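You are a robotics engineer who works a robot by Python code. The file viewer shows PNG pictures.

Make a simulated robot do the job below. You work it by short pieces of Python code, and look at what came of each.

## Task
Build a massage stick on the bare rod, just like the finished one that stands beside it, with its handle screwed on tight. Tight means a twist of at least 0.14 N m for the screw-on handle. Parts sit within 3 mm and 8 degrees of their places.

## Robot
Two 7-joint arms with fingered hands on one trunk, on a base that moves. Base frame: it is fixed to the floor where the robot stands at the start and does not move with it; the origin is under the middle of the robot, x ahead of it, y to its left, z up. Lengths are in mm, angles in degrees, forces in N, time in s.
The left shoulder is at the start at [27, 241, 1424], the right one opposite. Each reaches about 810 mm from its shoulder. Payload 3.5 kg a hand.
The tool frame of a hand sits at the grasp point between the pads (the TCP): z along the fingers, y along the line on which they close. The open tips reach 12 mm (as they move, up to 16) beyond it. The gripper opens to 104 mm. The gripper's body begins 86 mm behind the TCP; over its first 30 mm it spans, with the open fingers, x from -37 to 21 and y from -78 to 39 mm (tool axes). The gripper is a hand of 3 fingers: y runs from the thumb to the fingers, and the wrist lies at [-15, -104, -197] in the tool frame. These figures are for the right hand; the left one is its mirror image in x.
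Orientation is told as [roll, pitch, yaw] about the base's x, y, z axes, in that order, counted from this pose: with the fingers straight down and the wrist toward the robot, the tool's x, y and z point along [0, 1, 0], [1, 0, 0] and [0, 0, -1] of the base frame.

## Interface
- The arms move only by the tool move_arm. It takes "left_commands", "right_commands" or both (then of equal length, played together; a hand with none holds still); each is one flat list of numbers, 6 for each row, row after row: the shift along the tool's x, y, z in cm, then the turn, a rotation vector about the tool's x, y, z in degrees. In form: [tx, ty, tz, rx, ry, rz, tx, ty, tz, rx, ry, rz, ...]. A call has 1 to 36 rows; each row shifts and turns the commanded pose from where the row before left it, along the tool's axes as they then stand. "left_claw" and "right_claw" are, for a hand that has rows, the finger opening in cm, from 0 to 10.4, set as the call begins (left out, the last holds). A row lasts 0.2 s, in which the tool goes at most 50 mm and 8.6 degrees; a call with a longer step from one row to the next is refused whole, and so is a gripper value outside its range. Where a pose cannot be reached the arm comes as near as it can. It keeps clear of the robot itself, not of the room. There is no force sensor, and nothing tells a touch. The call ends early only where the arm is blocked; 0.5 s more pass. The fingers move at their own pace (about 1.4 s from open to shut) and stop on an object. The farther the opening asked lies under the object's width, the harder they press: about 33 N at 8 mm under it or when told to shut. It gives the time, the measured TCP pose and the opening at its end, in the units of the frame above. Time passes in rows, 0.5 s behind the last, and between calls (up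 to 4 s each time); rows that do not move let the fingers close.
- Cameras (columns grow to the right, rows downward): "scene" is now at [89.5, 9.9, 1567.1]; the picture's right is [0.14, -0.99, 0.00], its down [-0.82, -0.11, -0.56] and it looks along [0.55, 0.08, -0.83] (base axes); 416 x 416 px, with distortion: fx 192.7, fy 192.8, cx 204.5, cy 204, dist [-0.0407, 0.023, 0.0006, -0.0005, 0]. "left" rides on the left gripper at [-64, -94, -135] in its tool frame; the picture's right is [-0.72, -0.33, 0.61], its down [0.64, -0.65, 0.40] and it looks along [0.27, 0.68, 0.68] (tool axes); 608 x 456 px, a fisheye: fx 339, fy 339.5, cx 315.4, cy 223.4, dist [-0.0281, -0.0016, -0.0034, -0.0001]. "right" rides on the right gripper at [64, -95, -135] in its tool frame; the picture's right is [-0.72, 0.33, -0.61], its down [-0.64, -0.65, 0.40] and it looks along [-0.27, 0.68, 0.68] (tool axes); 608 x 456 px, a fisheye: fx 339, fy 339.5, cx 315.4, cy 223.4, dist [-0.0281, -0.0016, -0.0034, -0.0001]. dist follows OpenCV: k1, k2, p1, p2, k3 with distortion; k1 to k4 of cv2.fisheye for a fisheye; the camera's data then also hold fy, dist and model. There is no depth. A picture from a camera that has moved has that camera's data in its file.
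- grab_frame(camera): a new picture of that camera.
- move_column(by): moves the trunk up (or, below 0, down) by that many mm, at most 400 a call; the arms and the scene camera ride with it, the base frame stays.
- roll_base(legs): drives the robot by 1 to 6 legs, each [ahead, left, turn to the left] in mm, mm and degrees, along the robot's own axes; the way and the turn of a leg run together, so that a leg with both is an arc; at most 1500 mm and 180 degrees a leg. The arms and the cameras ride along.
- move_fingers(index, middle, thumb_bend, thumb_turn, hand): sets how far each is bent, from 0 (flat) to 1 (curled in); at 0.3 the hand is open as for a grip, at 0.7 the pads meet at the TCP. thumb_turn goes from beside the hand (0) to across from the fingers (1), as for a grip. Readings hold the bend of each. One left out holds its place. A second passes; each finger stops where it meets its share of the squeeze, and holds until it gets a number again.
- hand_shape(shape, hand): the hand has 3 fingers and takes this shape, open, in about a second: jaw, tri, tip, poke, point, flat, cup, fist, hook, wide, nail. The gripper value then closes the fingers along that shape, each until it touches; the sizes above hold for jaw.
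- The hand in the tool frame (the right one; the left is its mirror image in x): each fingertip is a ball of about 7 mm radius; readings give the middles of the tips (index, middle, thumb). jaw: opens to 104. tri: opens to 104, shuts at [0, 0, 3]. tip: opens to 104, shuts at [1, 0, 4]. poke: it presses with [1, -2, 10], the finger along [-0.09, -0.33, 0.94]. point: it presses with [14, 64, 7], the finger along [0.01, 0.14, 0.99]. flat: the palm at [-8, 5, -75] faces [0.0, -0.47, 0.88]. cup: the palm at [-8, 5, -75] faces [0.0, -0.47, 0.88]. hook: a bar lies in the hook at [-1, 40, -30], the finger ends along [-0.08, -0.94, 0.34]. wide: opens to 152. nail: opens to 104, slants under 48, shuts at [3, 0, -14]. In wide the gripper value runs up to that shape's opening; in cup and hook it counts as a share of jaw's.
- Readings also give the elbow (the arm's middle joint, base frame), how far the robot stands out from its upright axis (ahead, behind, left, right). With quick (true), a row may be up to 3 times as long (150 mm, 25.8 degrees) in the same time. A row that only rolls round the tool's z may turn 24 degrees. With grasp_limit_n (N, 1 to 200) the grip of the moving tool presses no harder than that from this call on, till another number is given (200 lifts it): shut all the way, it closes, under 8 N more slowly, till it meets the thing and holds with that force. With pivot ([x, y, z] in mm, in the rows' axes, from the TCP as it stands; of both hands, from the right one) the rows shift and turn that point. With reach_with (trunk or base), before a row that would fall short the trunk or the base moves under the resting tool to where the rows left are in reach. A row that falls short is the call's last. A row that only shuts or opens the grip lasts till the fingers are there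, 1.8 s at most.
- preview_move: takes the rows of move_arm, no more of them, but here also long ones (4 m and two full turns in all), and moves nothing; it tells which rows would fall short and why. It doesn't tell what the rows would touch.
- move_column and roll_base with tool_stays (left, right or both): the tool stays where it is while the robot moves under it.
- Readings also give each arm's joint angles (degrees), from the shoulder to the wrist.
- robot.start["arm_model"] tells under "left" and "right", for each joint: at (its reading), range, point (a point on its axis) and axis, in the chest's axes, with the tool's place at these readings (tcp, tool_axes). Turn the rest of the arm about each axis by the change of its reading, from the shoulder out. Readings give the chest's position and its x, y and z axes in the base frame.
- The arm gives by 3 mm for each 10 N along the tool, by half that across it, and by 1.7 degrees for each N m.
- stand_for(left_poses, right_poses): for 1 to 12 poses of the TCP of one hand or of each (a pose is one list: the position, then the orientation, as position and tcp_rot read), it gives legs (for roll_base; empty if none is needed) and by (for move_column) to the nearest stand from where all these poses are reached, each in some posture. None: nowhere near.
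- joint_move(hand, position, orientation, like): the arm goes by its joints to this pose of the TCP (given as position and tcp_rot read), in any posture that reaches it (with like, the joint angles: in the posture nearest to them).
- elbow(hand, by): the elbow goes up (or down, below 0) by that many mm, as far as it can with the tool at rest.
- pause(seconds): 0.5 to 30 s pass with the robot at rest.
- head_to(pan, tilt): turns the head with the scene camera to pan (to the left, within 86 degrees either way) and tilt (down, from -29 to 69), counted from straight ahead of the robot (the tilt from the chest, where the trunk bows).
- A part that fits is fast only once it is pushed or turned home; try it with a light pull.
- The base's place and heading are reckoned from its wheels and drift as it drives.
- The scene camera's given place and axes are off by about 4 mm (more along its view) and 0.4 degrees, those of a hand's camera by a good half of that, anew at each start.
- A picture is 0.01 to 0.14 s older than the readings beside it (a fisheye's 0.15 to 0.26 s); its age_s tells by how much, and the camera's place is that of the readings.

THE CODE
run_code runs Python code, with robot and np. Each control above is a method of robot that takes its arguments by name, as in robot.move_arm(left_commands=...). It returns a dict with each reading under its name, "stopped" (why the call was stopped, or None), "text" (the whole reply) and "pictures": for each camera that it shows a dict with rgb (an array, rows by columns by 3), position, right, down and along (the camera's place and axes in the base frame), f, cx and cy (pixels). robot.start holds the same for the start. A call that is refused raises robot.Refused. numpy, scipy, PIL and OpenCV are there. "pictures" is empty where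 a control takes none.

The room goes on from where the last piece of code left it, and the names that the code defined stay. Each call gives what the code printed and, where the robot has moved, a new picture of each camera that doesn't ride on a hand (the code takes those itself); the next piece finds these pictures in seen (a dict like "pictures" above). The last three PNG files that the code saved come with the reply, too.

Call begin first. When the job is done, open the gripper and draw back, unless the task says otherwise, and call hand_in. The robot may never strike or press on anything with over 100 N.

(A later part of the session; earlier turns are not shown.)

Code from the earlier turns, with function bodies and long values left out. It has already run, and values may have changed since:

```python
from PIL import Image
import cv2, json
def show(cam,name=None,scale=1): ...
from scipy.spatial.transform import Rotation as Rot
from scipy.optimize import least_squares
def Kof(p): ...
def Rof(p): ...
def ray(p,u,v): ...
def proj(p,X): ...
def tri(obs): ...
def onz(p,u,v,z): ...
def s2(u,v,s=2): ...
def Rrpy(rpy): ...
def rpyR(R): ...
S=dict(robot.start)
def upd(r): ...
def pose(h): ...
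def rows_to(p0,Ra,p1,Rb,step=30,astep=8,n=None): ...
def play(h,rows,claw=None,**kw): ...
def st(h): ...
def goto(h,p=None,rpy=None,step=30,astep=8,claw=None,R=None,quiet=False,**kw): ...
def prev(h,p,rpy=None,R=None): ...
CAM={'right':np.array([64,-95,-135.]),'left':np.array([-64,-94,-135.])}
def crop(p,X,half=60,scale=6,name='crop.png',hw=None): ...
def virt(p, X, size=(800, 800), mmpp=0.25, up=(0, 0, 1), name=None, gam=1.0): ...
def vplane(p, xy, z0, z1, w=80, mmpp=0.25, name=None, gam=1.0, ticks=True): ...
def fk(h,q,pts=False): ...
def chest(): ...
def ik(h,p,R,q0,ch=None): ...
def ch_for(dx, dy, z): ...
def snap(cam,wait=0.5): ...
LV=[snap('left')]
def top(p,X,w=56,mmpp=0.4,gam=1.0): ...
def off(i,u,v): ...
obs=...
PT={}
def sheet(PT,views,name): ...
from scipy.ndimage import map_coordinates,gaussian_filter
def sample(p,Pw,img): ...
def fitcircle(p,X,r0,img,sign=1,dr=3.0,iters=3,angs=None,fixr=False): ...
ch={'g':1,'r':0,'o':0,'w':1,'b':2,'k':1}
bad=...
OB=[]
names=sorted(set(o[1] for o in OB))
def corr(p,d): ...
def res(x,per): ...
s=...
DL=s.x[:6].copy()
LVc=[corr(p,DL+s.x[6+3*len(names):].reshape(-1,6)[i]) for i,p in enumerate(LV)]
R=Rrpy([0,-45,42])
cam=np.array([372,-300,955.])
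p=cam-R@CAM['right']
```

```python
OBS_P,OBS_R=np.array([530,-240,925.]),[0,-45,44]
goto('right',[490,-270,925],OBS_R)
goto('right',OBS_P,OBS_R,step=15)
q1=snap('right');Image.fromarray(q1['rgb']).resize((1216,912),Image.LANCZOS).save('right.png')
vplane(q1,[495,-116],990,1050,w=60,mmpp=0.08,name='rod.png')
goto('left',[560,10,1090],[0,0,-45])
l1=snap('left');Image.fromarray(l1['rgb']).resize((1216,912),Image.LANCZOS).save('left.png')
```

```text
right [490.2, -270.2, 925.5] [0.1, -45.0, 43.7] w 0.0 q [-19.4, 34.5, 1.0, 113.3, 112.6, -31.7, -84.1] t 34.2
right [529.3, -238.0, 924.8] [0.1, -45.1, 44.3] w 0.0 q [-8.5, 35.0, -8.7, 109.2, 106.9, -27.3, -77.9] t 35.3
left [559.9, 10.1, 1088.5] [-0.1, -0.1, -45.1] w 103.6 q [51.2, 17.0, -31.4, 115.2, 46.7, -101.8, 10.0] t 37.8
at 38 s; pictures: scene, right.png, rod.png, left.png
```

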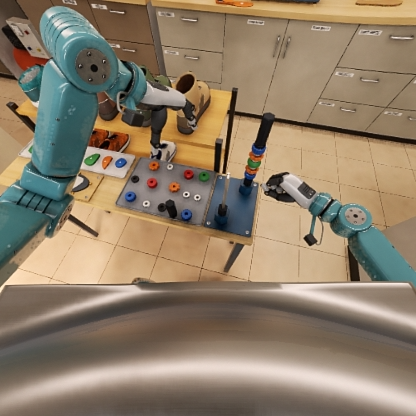

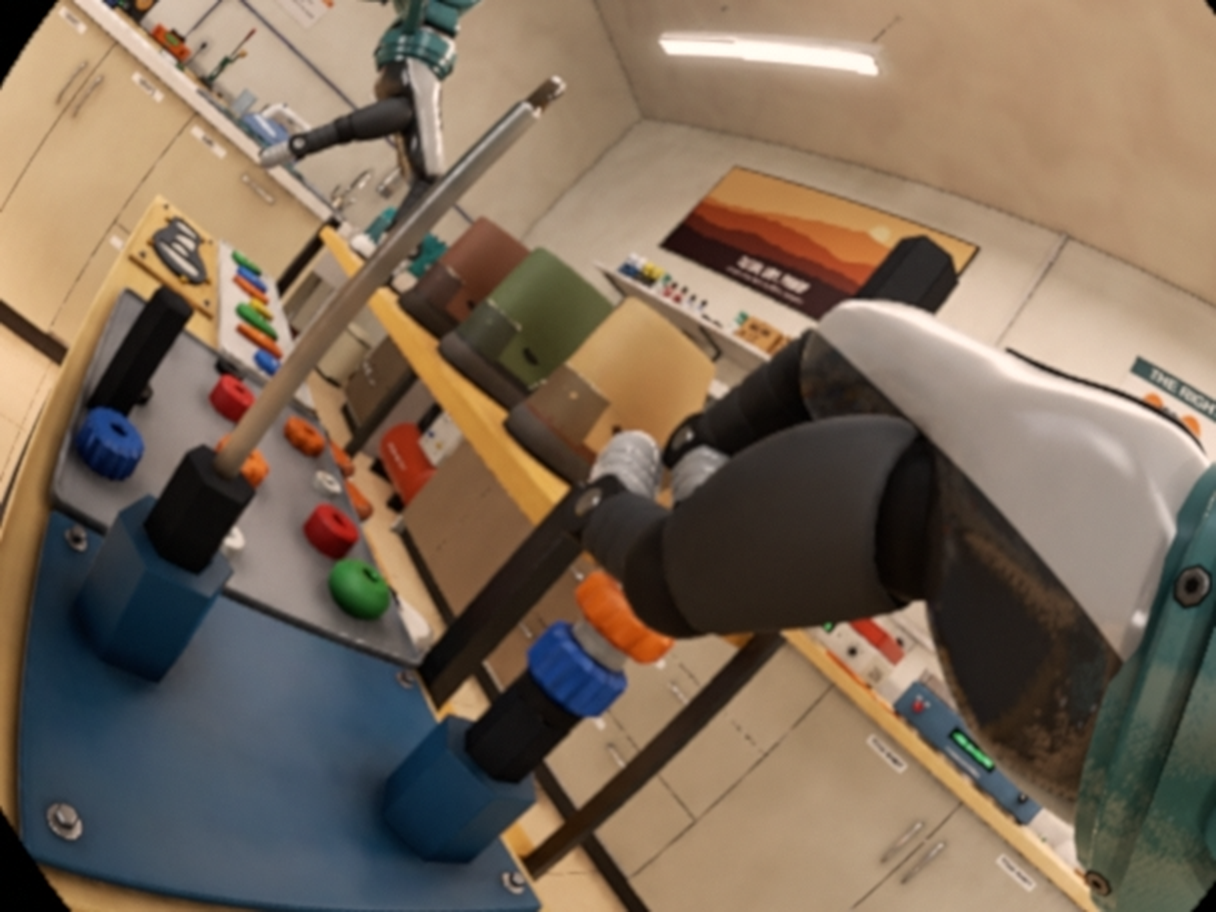

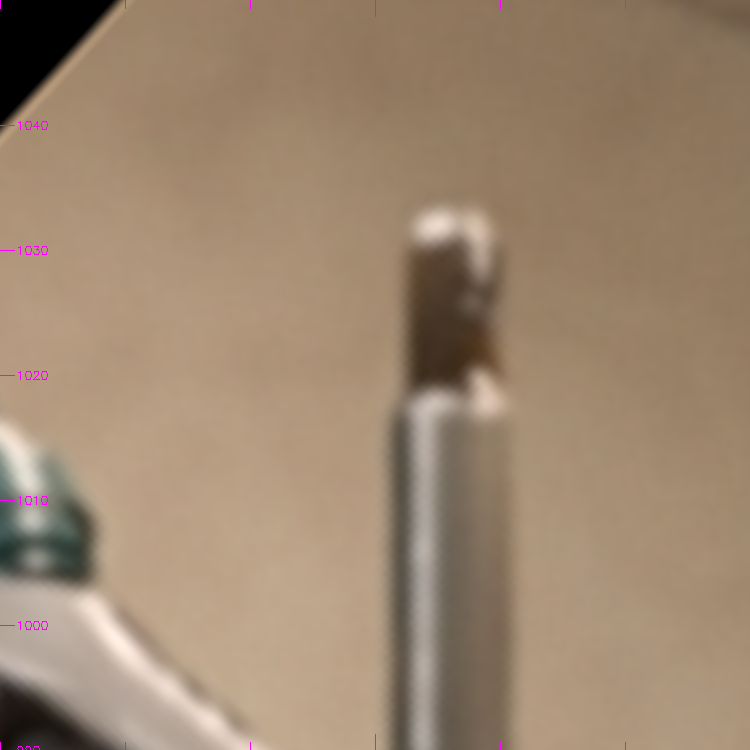

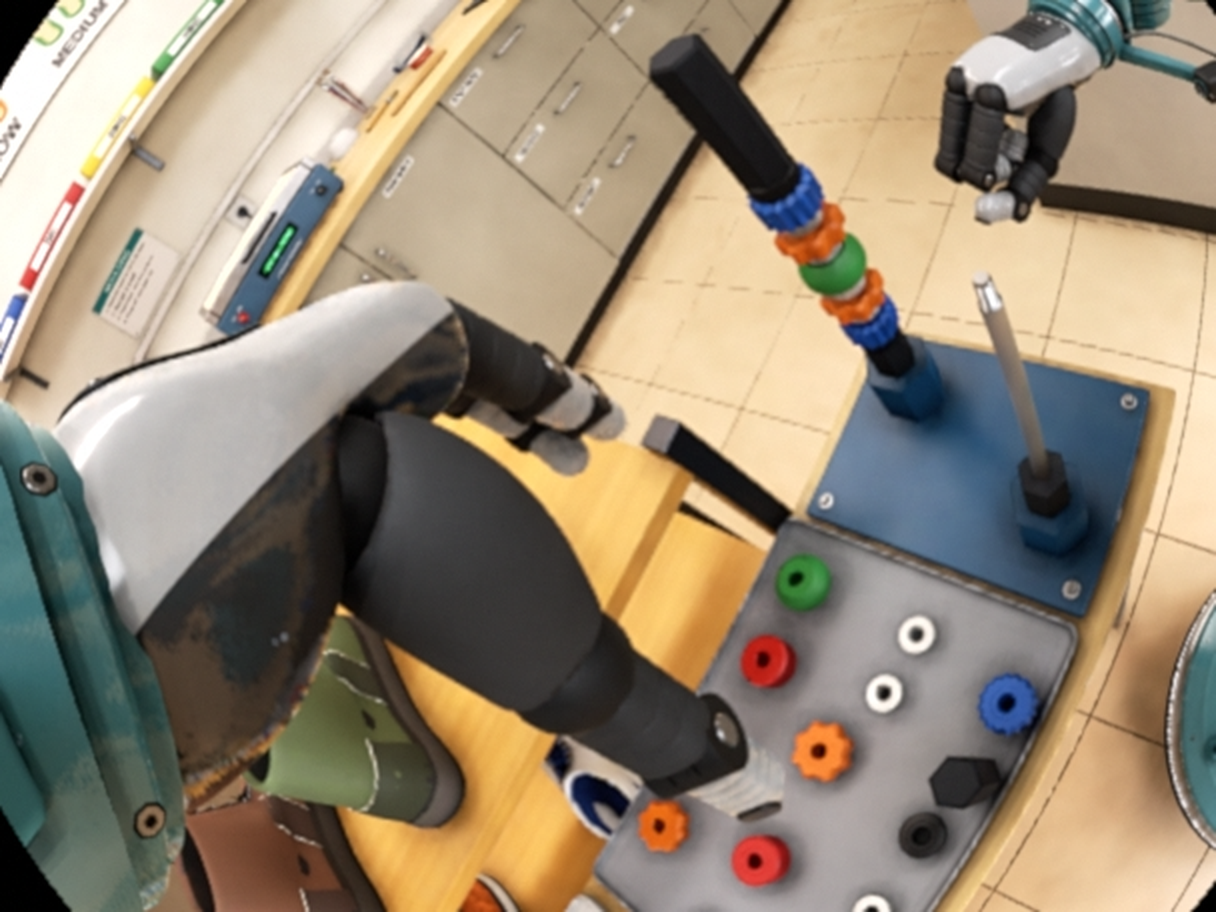

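```python
R=Rrpy([0,-58,45]);cam=np.array([383,-287,945.]);OBS_P=cam-R@CAM['right'];OBS_R=[0,-58,45];print(OBS_P)
goto('right',OBS_P,OBS_R,step=10,astep=4)
goto('left',[497,-118,1075],[0,0,-45],claw=3.0)
q2=snap('right',1.0);l2=snap('left',0)
print(S['left_fingertips'],S['left_width'],S['left_bend'])
Image.fromarray(l2['rgb']).resize((1216,912),Image.LANCZOS).save('left.png')
Image.fromarray(q2['rgb']).resize((1216,912),Image.LANCZOS).save('right.png')
vplane(q2,[497,-118],1000,1180,w=160,mmpp=0.18,name='rod.png')
print(S['left_elbow'],S['chest position'])
```

```text
[ 544.80641253 -215.70325546  954.02546846]
right [545.2, -216.8, 953.7] [-0.2, -58.1, 44.9] w 0.0 q [-6.9, 21.7, -2.4, 104.2, 117.7, -37.7, -95.0] t 39.8
left [497.3, -119.4, 1076.2] [-0.1, -0.2, -45.0] w 33.9 q [63.9, 9.7, -59.8, 115.9, 43.2, -94.8, 38.0] t 41.3
[[-6.3, 21.6, 4.6], [11.3, 21.5, 3.3], [0.0, -23.3, 2.0]] 31.9 [0.59, 0.59, 0.57, 1.0]
[413.8, 207.7, 1129.1] [128.1, -59.7, 1274.1]
at 42 s; pictures: scene, left.png, right.png, rod.png
```

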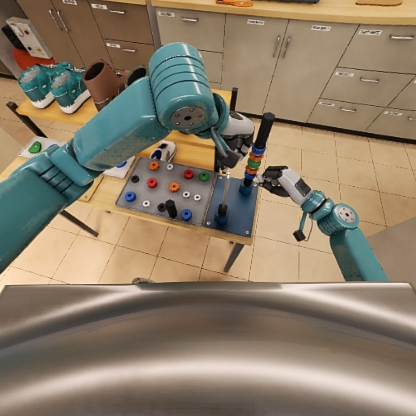

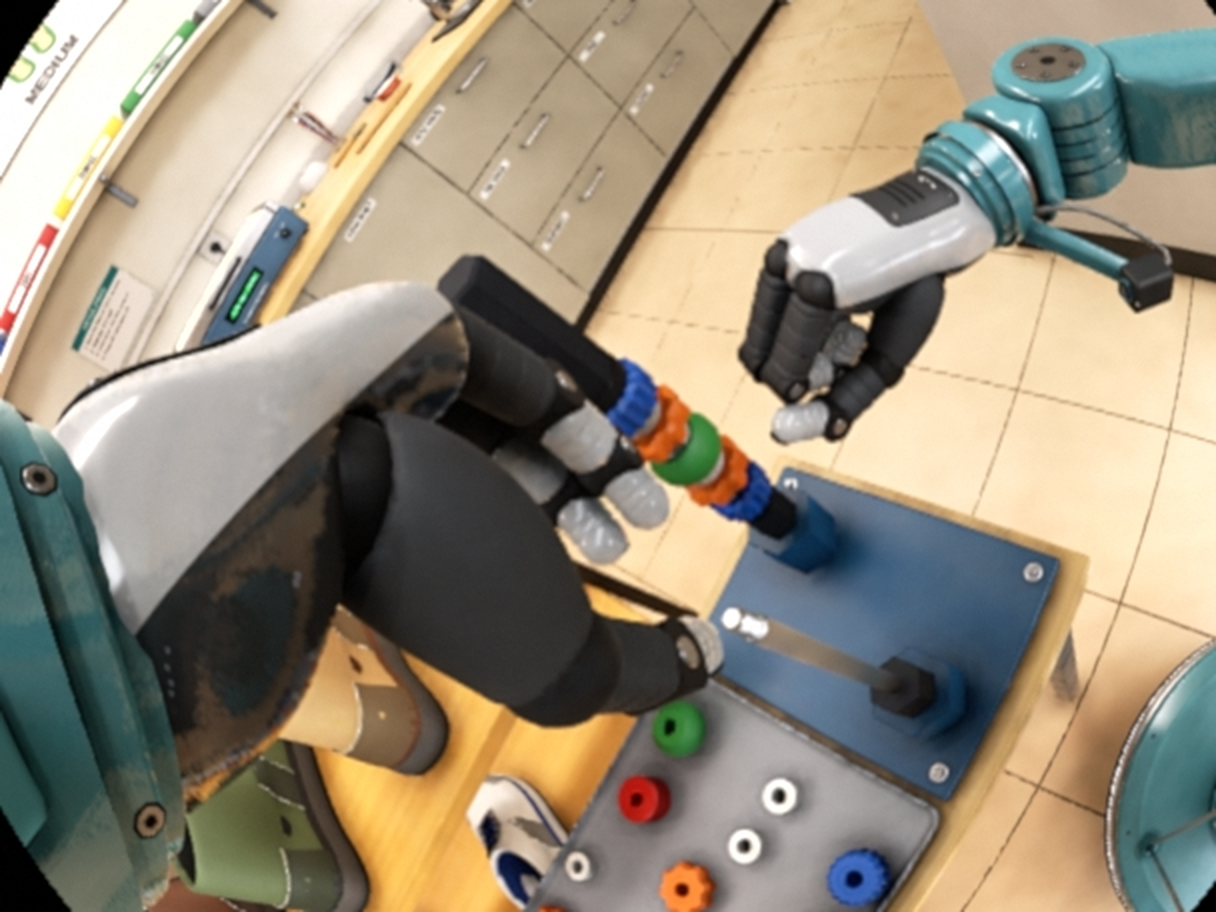

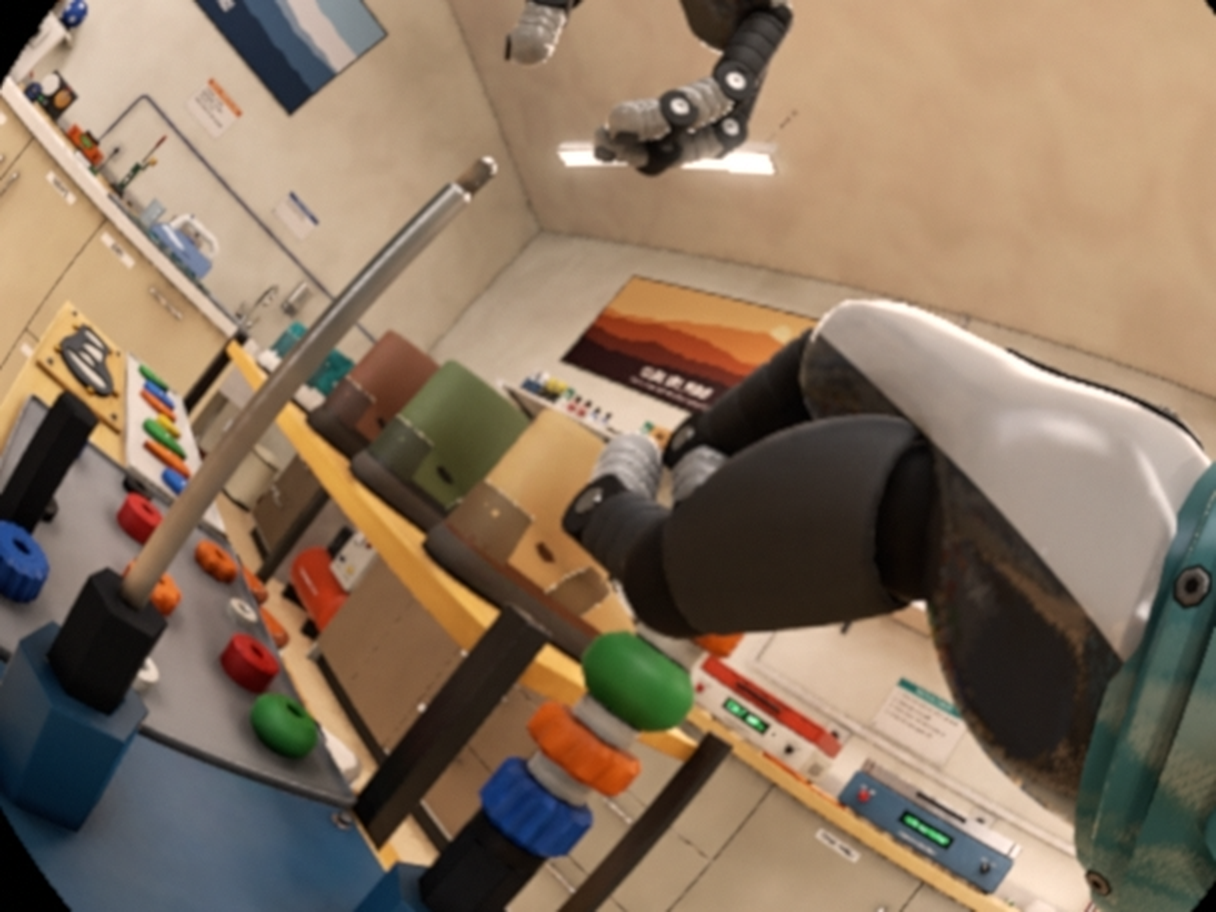

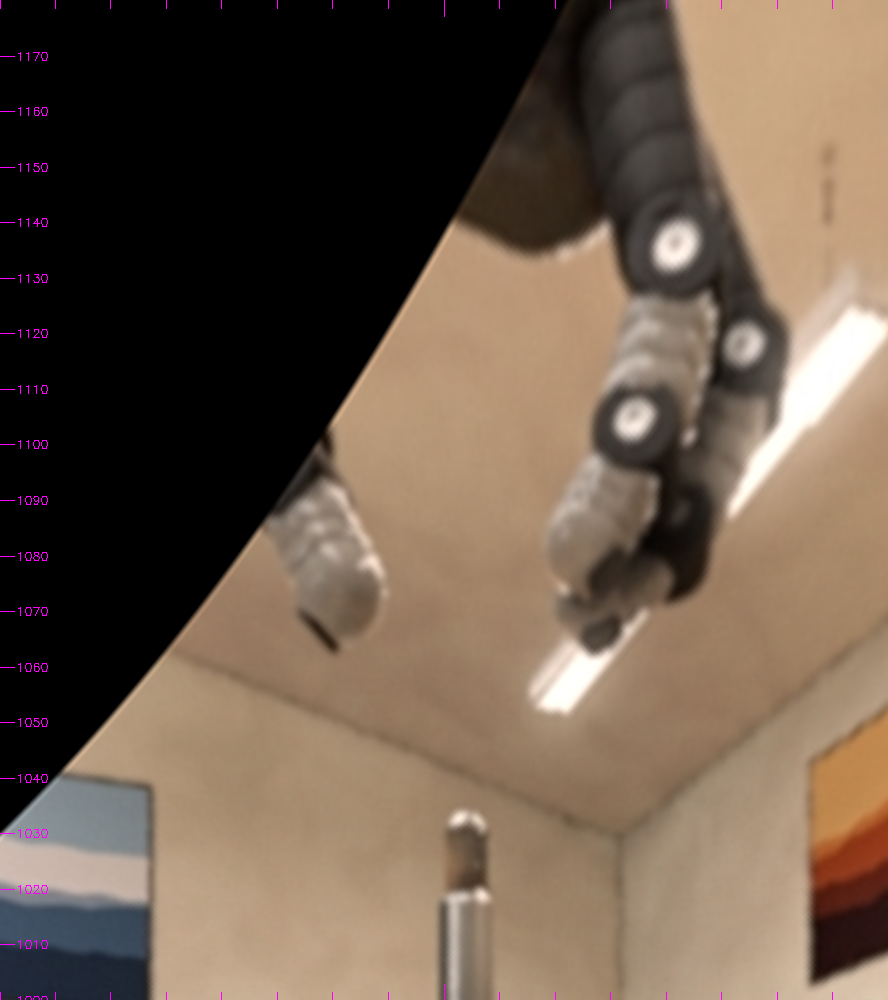

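```python
allL=LV+[l1,l2]
mp=np.array([p['tcp'][1].T@(p['position']-p['tcp'][0]) for p in allL]);mr=Rot.from_matrix([p['tcp'][1].T@Rof(p) for p in allL])
MP=mp.mean(0);MR=mr.mean().as_matrix();print(MP.round(2),mp.std(0).round(2),np.degrees((mr*mr.mean().inv()).as_rotvec()).std(0).round(2))
def tcp_from_cam(p):
    R=Rof(p)@MR.T;return p['position']-R@MP,R
CMD={h:pose(h) for h in('left','right')}
def blend(h,a=0.35,m=None):
    p,R=CMD[h];pm,Rm=m or pose(h);rv=Rot.from_matrix(R.T@Rm).as_rotvec()
    if np.linalg.norm(pm-p)>4 or np.degrees(np.linalg.norm(rv))>1.5: print('  !! off by',(pm-p).round(1),np.degrees(rv).round(1))
    CMD[h]=(p+a*(pm-p),R@Rot.from_rotvec(a*rv).as_matrix())
def go(h,p=None,rpy=None,R=None,step=30,astep=8,claw=None,a=0.35,via=(),quiet=False,**kw):
    p0,Ra=CMD[h];rows=[]
    p1=p0 if p is None else np.array(p,float);Rb=R if R is not None else (Ra if rpy is None else Rrpy(rpy))
    for vp,vr in via:
        vR=Ra if vr is None else Rrpy(vr);rows+=rows_to(p0,Ra,np.array(vp,float),vR,step,astep);p0,Ra=np.array(vp,float),vR
    rows+=rows_to(p0,Ra,p1,Rb,step,astep)
    r=play(h,rows,claw,**kw)
    CMD[h]=(p1,Rb)
    e=pose(h)[0]-p1
    if r.get('stopped') or 'short' in r['text']:
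        print(r['text'][:600]);CMD[h]=pose(h);raise RuntimeError('move ended early')
    if a: blend(h,a)
    if not quiet: print(h,'cmd',p1.round(1),'err',e.round(1),'rot',S[h+'_tcp_rot'],'w',S[h+'_width'],'q',np.round(S[h+'_joint angles']).astype(int).tolist(),'t',S['clock'])
    return r
def rel(h,d,**kw):
    kw.setdefault('a',0);return go(h,CMD[h][0]+np.array(d,float),**kw)
def snapL(wait=0.5):
    p=snap('left',wait);q=corr(p,DL);q['raw']=p;return q
def save(p,name,s=2): Image.fromarray(p['rgb']).resize((608*s,456*s),Image.LANCZOS).save(name)
TRAY=763.5
for k in('k1','k2'):
    cs=[]
    for i in ([1,3,4,6,7] if k=='k1' else [1,3,6,7]):
        c,r,e=fitcircle(LVc[i],[*PT[k][:2],772.5],6,LVc[i]['rgb'][...,1].astype(float),dr=2.5);cs.append(c);print(k,c.round(1),round(r,1),round(e,2))
    PT[k]=np.mean(cs,0)
R=Rrpy([0,0,-20]);GC=np.array([2,0.5,0])
go('left',np.r_[PT['k2'][:2],840]-R@GC,[0,0,-20],via=[([570,60,1075],None)],claw=4.4)
l=snapL();save(l,'left.png');print(tcp_from_cam(l['raw'])[0],S['left_fingertips'],S['left_width'])
```

```text
[ -64.5   -94.75 -135.05] [0.7  1.14 0.63] [0.06 0.08 0.05]
k1 [543.  102.2 772.5] 6.8 0.08
k1 [542.8 102.3 772.5] 6.8 0.1
k1 [542.5 102.4 772.5] 6.9 0.2
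k1 [542.5 102.7 772.5] 6.9 0.13
k1 [542.6 102.5 772.5] 6.9 0.1
k2 [676.2 226.5 772.5] 6.6 0.11
k2 [675.8 226.2 772.5] 6.8 0.13
k2 [675.7 226.9 772.5] 6.3 0.24
k2 [675.6 226.5 772.5] 6.7 0.19
left cmd [674.7 224.8 840. ] err [-0.5  1.1 -0.3] rot [-0.1, 0.2, -20.2] w 44.6 q [43, 38, -47, 72, 52, -46, 1] t 46.3
[673.34045522 225.22153047 841.0149722 ] [[-5.4, 27.2, 3.7], [11.7, 29.8, 2.5], [0.4, -29.5, 3.4]] 44.6
at 47 s; pictures: scene, left.png
```

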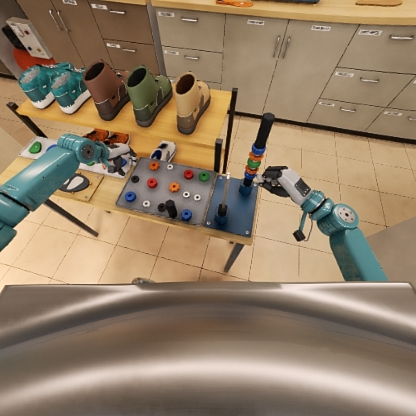

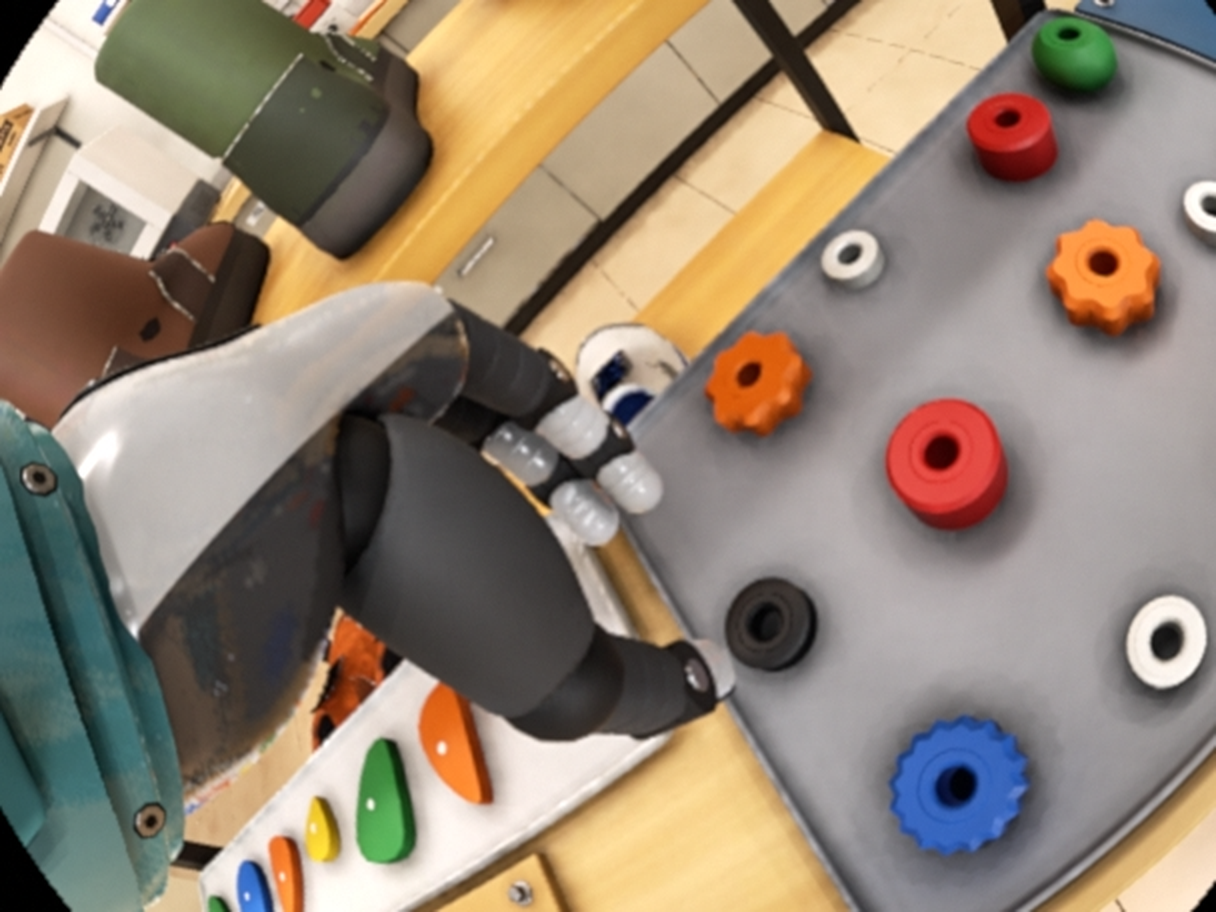

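```python
def hole(l,X,k,r0=6):
    return fitcircle(l,X,r0,l['rgb'][...,ch[k[0]]].astype(float),dr=3)
print(hole(l,PT['k2'],'k',6.7))
go('left',np.r_[PT['k2'][:2],785]-R@GC,[0,0,-20],step=15)
l=snapL();c,r,e=hole(l,PT['k2'],'k',6.7);t,Rt=tcp_from_cam(l['raw']);print(c,r,e,'tcp',t,'in tool',Rt.T@(c-t))
def zoomL(l,name,mmpp=0.12):
    t,Rt=tcp_from_cam(l['raw']);return virt(l,t+Rt@[0,0,5],size=(800,700),mmpp=mmpp,name=name,gam=0.7)
zoomL(l,'z.png');print(S['left_fingertips'],S['left_bend'])
```

```text
(array([675.49478741, 225.30054975, 772.5       ]), np.float64(7.008075624096665), np.float64(0.1817689633817244))
left cmd [674.7 224.8 785. ] err [-1.3  1.   1.1] rot [0.0, 0.2, -20.2] w 44.6 q [42, 33, -48, 60, 54, -38, -7] t 48.0
[676.1071503  225.86347193 772.5       ] 7.062658296548654 0.1376543796931471 tcp [673.95022993 225.83068957 785.65435799] in tool [ 0.78242339  2.07865987 13.14341428]
[[-5.4, 27.2, 3.7], [11.7, 29.8, 2.5], [0.4, -29.5, 3.4]] [0.54, 0.53, 0.52, 1.0]
at 48 s; pictures: scene, z.png
```

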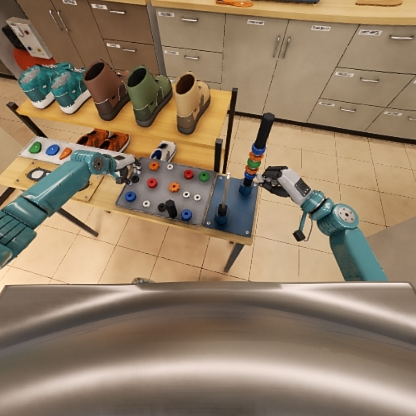

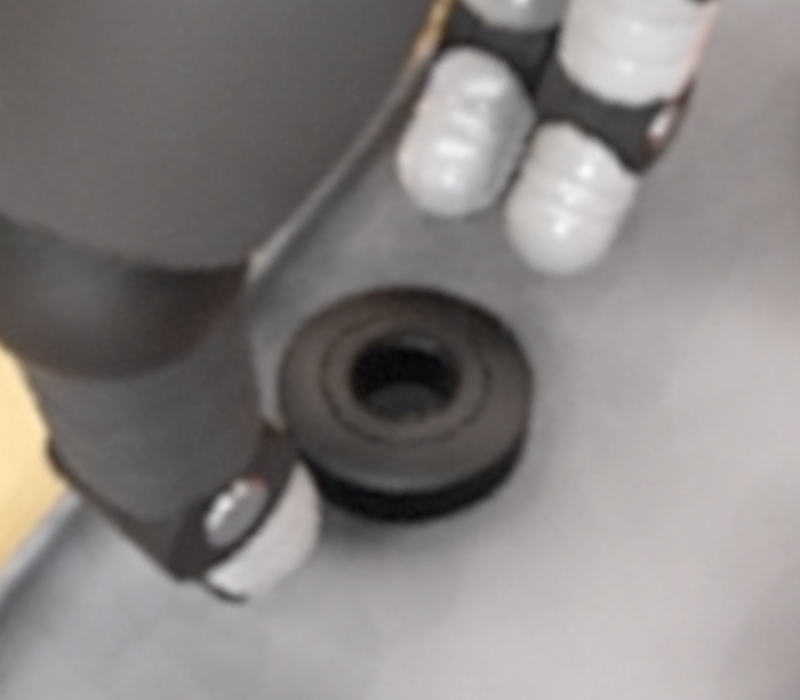

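```python
rel('left',R@[-1.0,1.0,0])
ims=[]
for dz in(-4,-2,-2,-1.5):
    rel('left',[0,0,dz],quiet=True);l=snapL();c,r,e=hole(l,PT['k2'],'k',7);t,Rt=tcp_from_cam(l['raw'])
    print('cmd',CMD['left'][0].round(1),'read',S['left_position'],'cam',t.round(1),'px',proj(l,c)[0].round(2),'tool',(Rt.T@(c-t)).round(1),S['left_fingertips'],S['left_bend'])
    ims.append(zoomL(l,None,0.14)['rgb'])
Image.fromarray(np.vstack([np.hstack(ims[:2]),np.hstack(ims[2:])])).save('z.png')
```

```text
left cmd [674.8 223.9 785.4] err [0.7 0.8 1.6] rot [0.0, 0.2, -20.2] w 44.6 q [42, 33, -48, 60, 54, -38, -6] t 48.9
cmd [674.8 223.9 781.4] read [673.9, 224.9, 781.6] cam [674.6 224.3 781.5] px [331.62 290.85] tool [1.7 1.1 9. ] [[-5.4, 27.2, 3.7], [11.7, 29.8, 2.5], [0.4, -29.5, 3.4]] [0.54, 0.53, 0.52, 1.0]
cmd [674.8 223.9 779.4] read [674.9, 224.7, 779.6] cam [673.5 224.2 780.2] px [329.68 289.85] tool [1.8 1.5 7.6] [[-5.4, 27.2, 3.7], [11.7, 29.8, 2.5], [0.4, -29.5, 3.4]] [0.54, 0.53, 0.52, 1.0]
cmd [674.8 223.9 777.4] read [674.5, 225.2, 777.4] cam [674.6 226.7 778.5] px [328.92 288.18] tool [1.  1.4 5.9] [[-5.4, 27.2, 3.7], [11.7, 29.8, 2.5], [0.4, -29.5, 3.4]] [0.54, 0.53, 0.52, 1.0]
cmd [674.8 223.9 775.9] read [675.1, 225.1, 776.4] cam [674.8 226.3 776.4] px [327.   287.44] tool [0.9 1.1 3.9] [[-5.4, 27.2, 3.7], [11.7, 29.8, 2.5], [0.4, -29.5, 3.4]] [0.54, 0.53, 0.52, 1.0]
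at 53 s; pictures: scene, z.png
```

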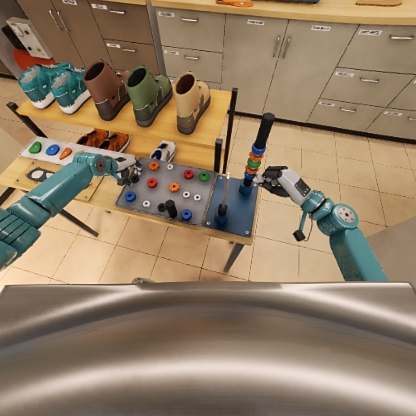

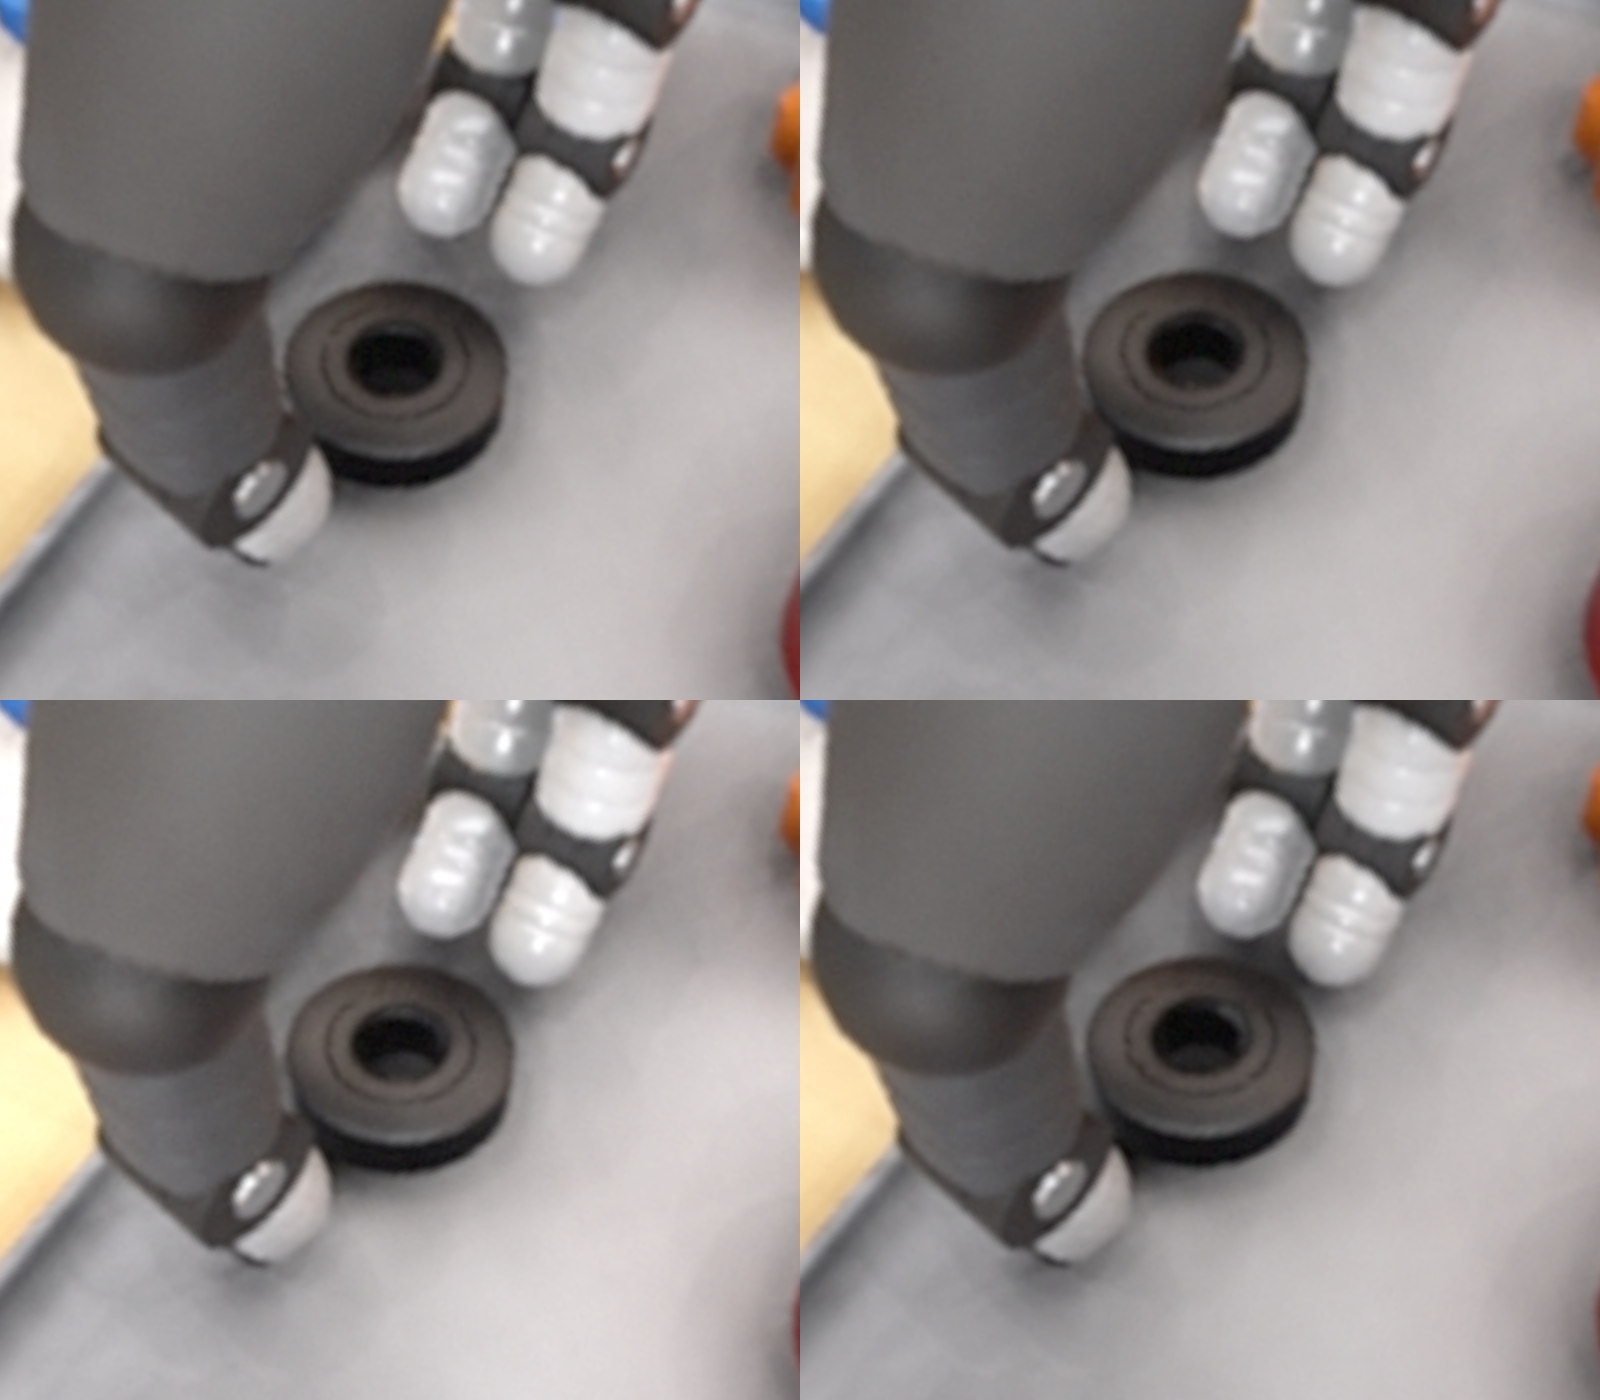

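```python
ims=[]
def rep():
    global l
    l=snapL();t,Rt=tcp_from_cam(l['raw'])
    print('cmd',CMD['left'][0].round(1),'read',S['left_position'],'cam',t.round(1),S['left_fingertips'],S['left_bend'],S['left_width'])
    ims.append(zoomL(l,None,0.14)['rgb'])
rel('left',[0,0,-1.0],quiet=True);rep();print(proj(l,hole(l,PT['k2'],'k',7)[0]))
def grip(h,w,lim=None,n=1):
    kw={} if lim is None else dict(grasp_limit_n=lim)
    r=play(h,[[0]*6]*n,w,**kw);return r
grip('left',0,8);rep()
Image.fromarray(np.hstack(ims)).save('z.png')
```

```text
cmd [674.8 223.9 774.9] read [674.2, 225.5, 776.9] cam [675.  226.1 776.1] [[-5.4, 27.2, 3.7], [11.7, 29.8, 2.5], [0.4, -29.5, 3.4]] [0.54, 0.53, 0.52, 1.0] 44.5
[[325.9593338  286.76989271]]
cmd [674.8 223.9 774.9] read [675.1, 225.2, 777.8] cam [675.2 226.4 776.5] [[-6.0, 19.0, 4.7], [10.9, 18.0, 4.1], [-0.2, -22.2, 3.2]] [0.6, 0.61, 0.6, 1.0] 23.3
at 56 s; pictures: scene, z.png
```

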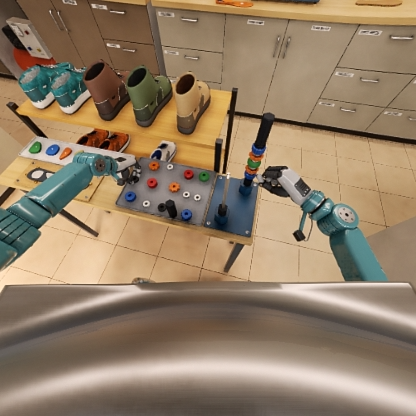

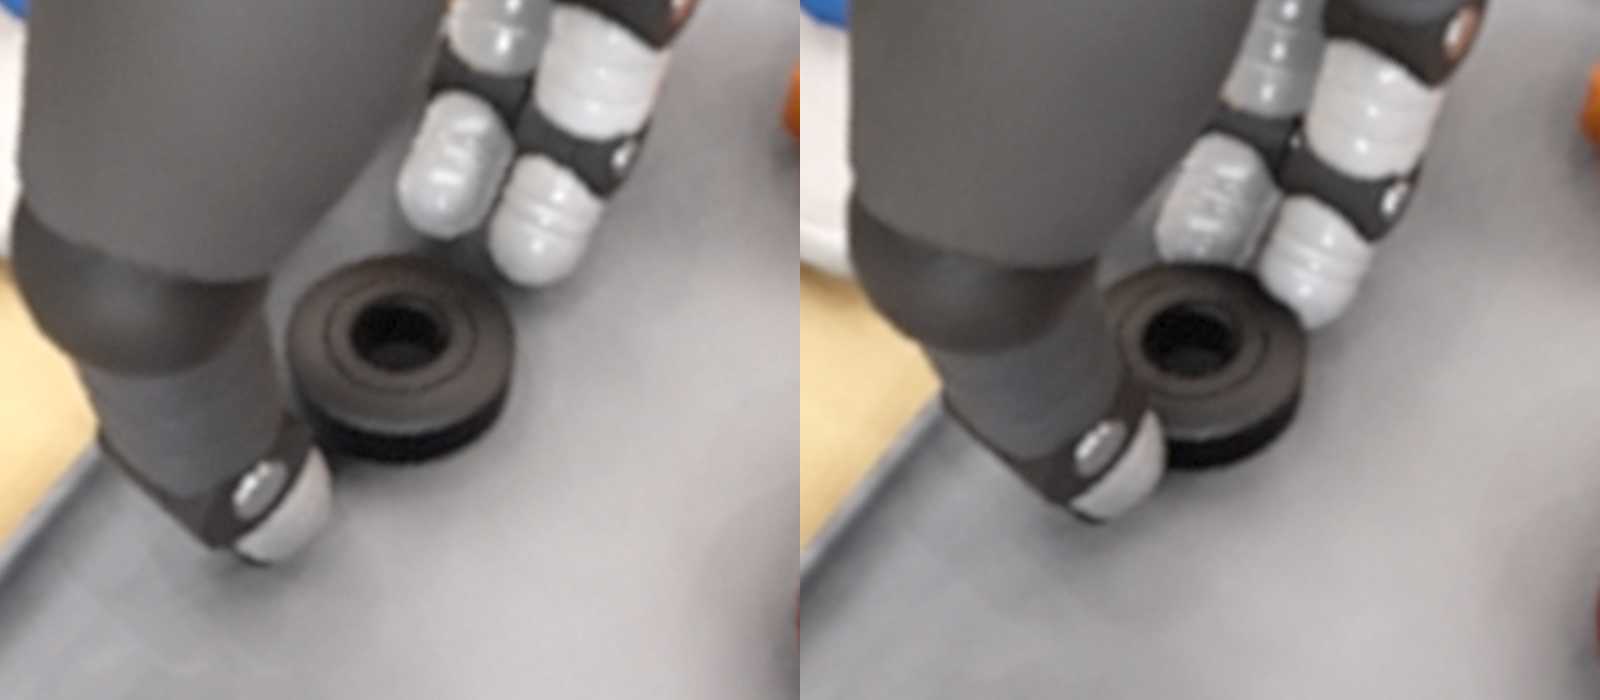

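```python
ims=ims[-1:]
rel('left',[0,0,40],step=8);rep()
Image.fromarray(np.hstack(ims)).save('z.png')
```

```text
left cmd [674.8 223.9 814.9] err [-1.2  2.7 -0.7] rot [0.2, 0.2, -20.3] w 23.1 q [42, 36, -47, 67, 52, -43, -2] t 56.8
cmd [674.8 223.9 814.9] read [673.6, 226.4, 813.9] cam [675.8 225.1 813.7] [[-7.6, 19.4, 5.5], [10.9, 18.0, 4.1], [-0.2, -22.2, 3.2]] [0.6, 0.62, 0.6, 1.0] 23.1
at 57 s; pictures: scene, z.png
```

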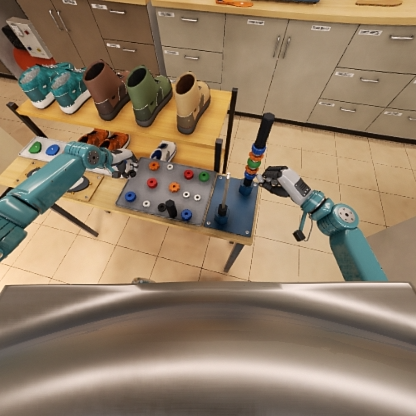

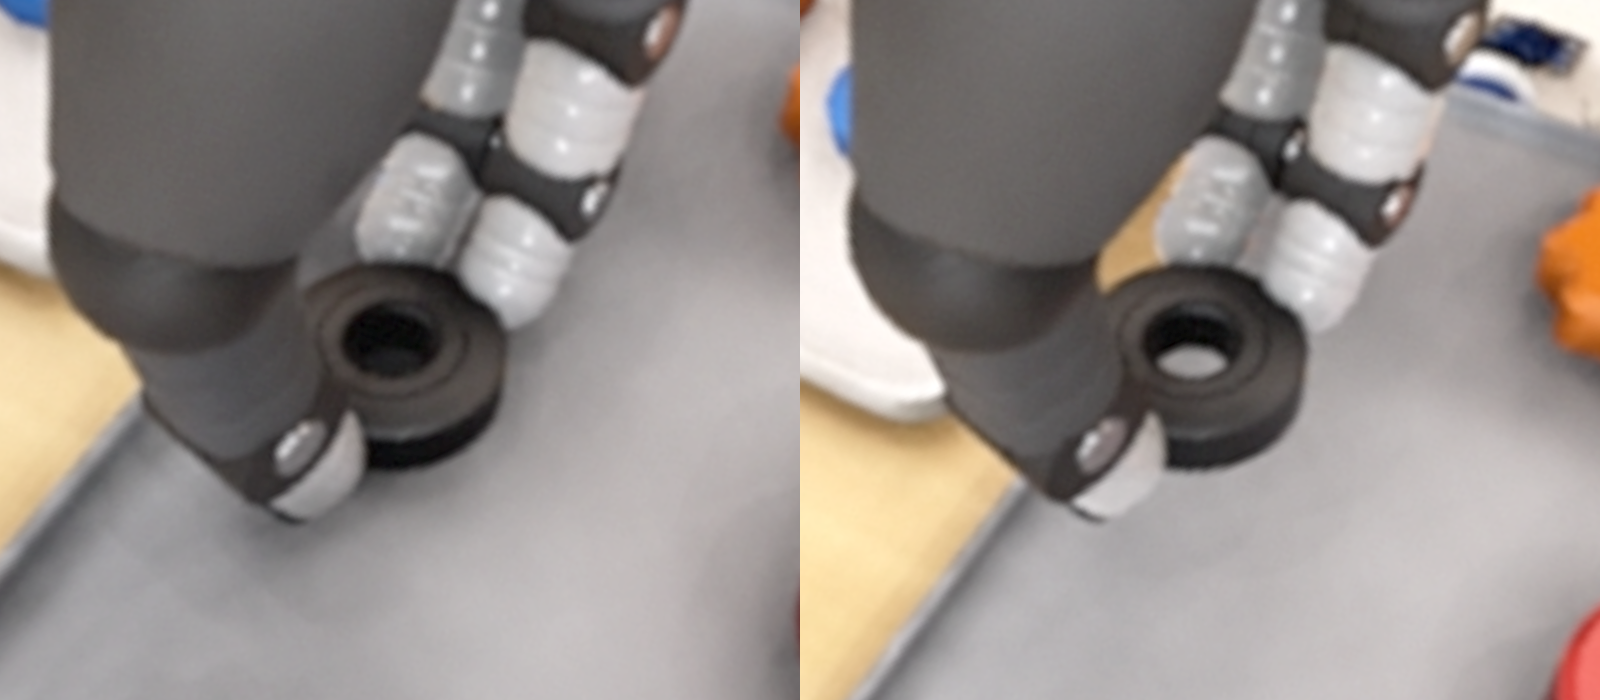

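```python
TIP,e=tri([(corr(l1,DL),*s2(982,279)),(corr(l2,DL),*s2(731,618))]);print(TIP,e)
print(tri([(corr(l1,DL),*s2(982,279)),(corr(l2,DL),*s2(731,618)),(q2,*s2(488,164))]))
RP=Rrpy([0,0,-45])
go('left',np.r_[TIP[:2],1056]-RP@GC,[0,0,-45],via=[([640,170,930],[0,0,-25]),([570,20,1075],[0,0,-45]),([500,-110,1075],[0,0,-45])],step=25)
l=snapL();q=snap('right',0)
a=vplane(l,TIP[:2],990,1080,w=70,mmpp=0.1,gam=0.7);b=vplane(q,TIP[:2],990,1080,w=70,mmpp=0.1,gam=0.7)
Image.fromarray(np.hstack([a,b])).save('z.png')
```

```text
[ 497.9 -115.9 1031.7] [0.8, 0.8]
(array([ 499.2, -117.3, 1031.1]), [2.1, 0.9, 2.6])
left cmd [ 496.1 -117.  1056. ] err [-0.6 -0.9 -1.5] rot [0.3, -0.1, -45.0] w 23.2 q [62, 11, -62, 116, 41, -92, 38] t 62.1
at 63 s; pictures: scene, z.png
```

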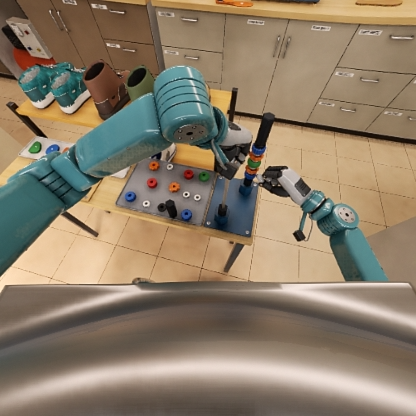

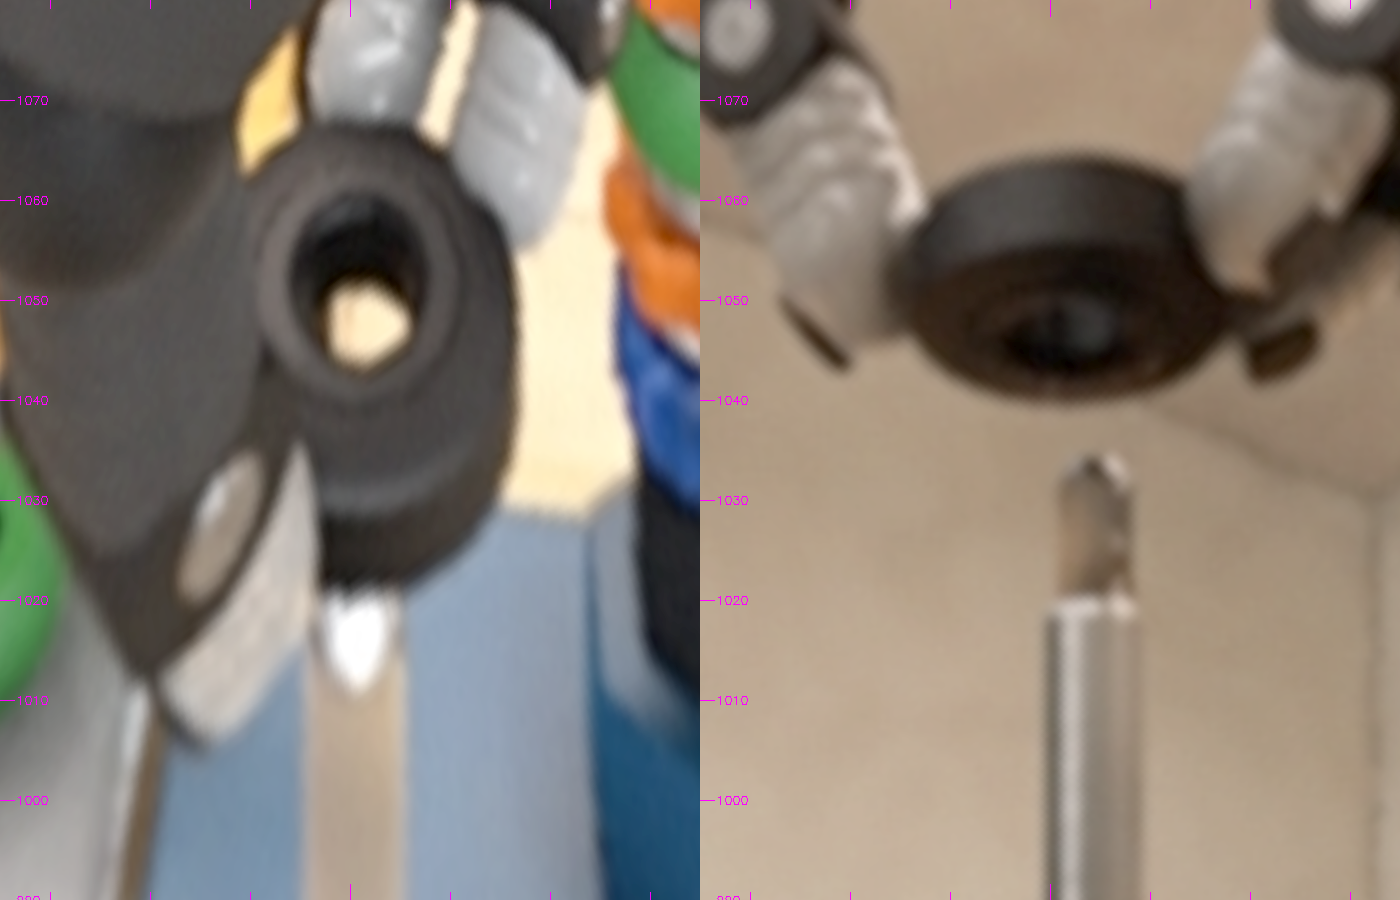

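```python
def vx(p,xy):
    n=np.array([xy[0]-p['position'][0],xy[1]-p['position'][1],0]);n/=np.linalg.norm(n);return np.cross(n,[0,0,1.])
def fix(dl,dr):
    A=np.array([vx(l,TIP)[:2],vx(q,TIP)[:2]]);return np.r_[-np.linalg.solve(A,[dl,dr]),0]
def rodu(im,mmpp,rows,c0,w=10.0):
    # centre of a 10 mm shaft from its two edges
    pr=im[rows[0]:rows[1]].astype(float).mean(0);g=np.linalg.norm(np.gradient(gaussian_filter(pr,(2,0)),axis=0),axis=1);g=np.sqrt(g)
    h=w/2/mmpp;cs=np.arange(c0-40,c0+40,0.5);xs=np.arange(len(g))
    sc=np.max([np.interp(cs-h*k,xs,g)+np.interp(cs+h*k,xs,g) for k in(0.96,0.98,1,1.02,1.04)],0);return cs[sc.argmax()]
def look(z0=985,z1=1075,name='z.png',gam=0.7,rr=(850,890)):
    global l,q
    l=snapL();q=snap('right',0)
    a=vplane(l,TIP[:2],z0,z1,w=70,mmpp=0.1,gam=gam);b=vplane(q,TIP[:2],z0,z1,w=70,mmpp=0.1,gam=gam)
    ua=rodu(a,0.1,rr,353);ub=rodu(b,0.1,rr,393)
    for im,u in((a,ua),(b,ub)):
        for v in range(0,im.shape[0],24): cv2.line(im,(int(round(u)),v),(int(round(u)),v+7),(0,255,0),1)
    Image.fromarray(np.hstack([a,b])).save(name);print('rod u',ua,ub+700,'w',S['left_width'],'read',S['left_position']);return ua,ub
d=fix(0.4,-2.8);print(d)
rel('left',d+[0,0,-7]);look()
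```

```text
[ 3.23947436 -0.17902713  0.        ]
left cmd [ 499.2 -117.5 1048.5] err [0.1 0.3 0.8] rot [0.2, -0.1, -45.2] w 23.2 q [62, 11, -63, 115, 41, -91, 38] t 63.2
rod u 344.0 1093.0 w 23.2 read [499.2, -117.1, 1049.1]
at 64 s; pictures: scene, z.png
```

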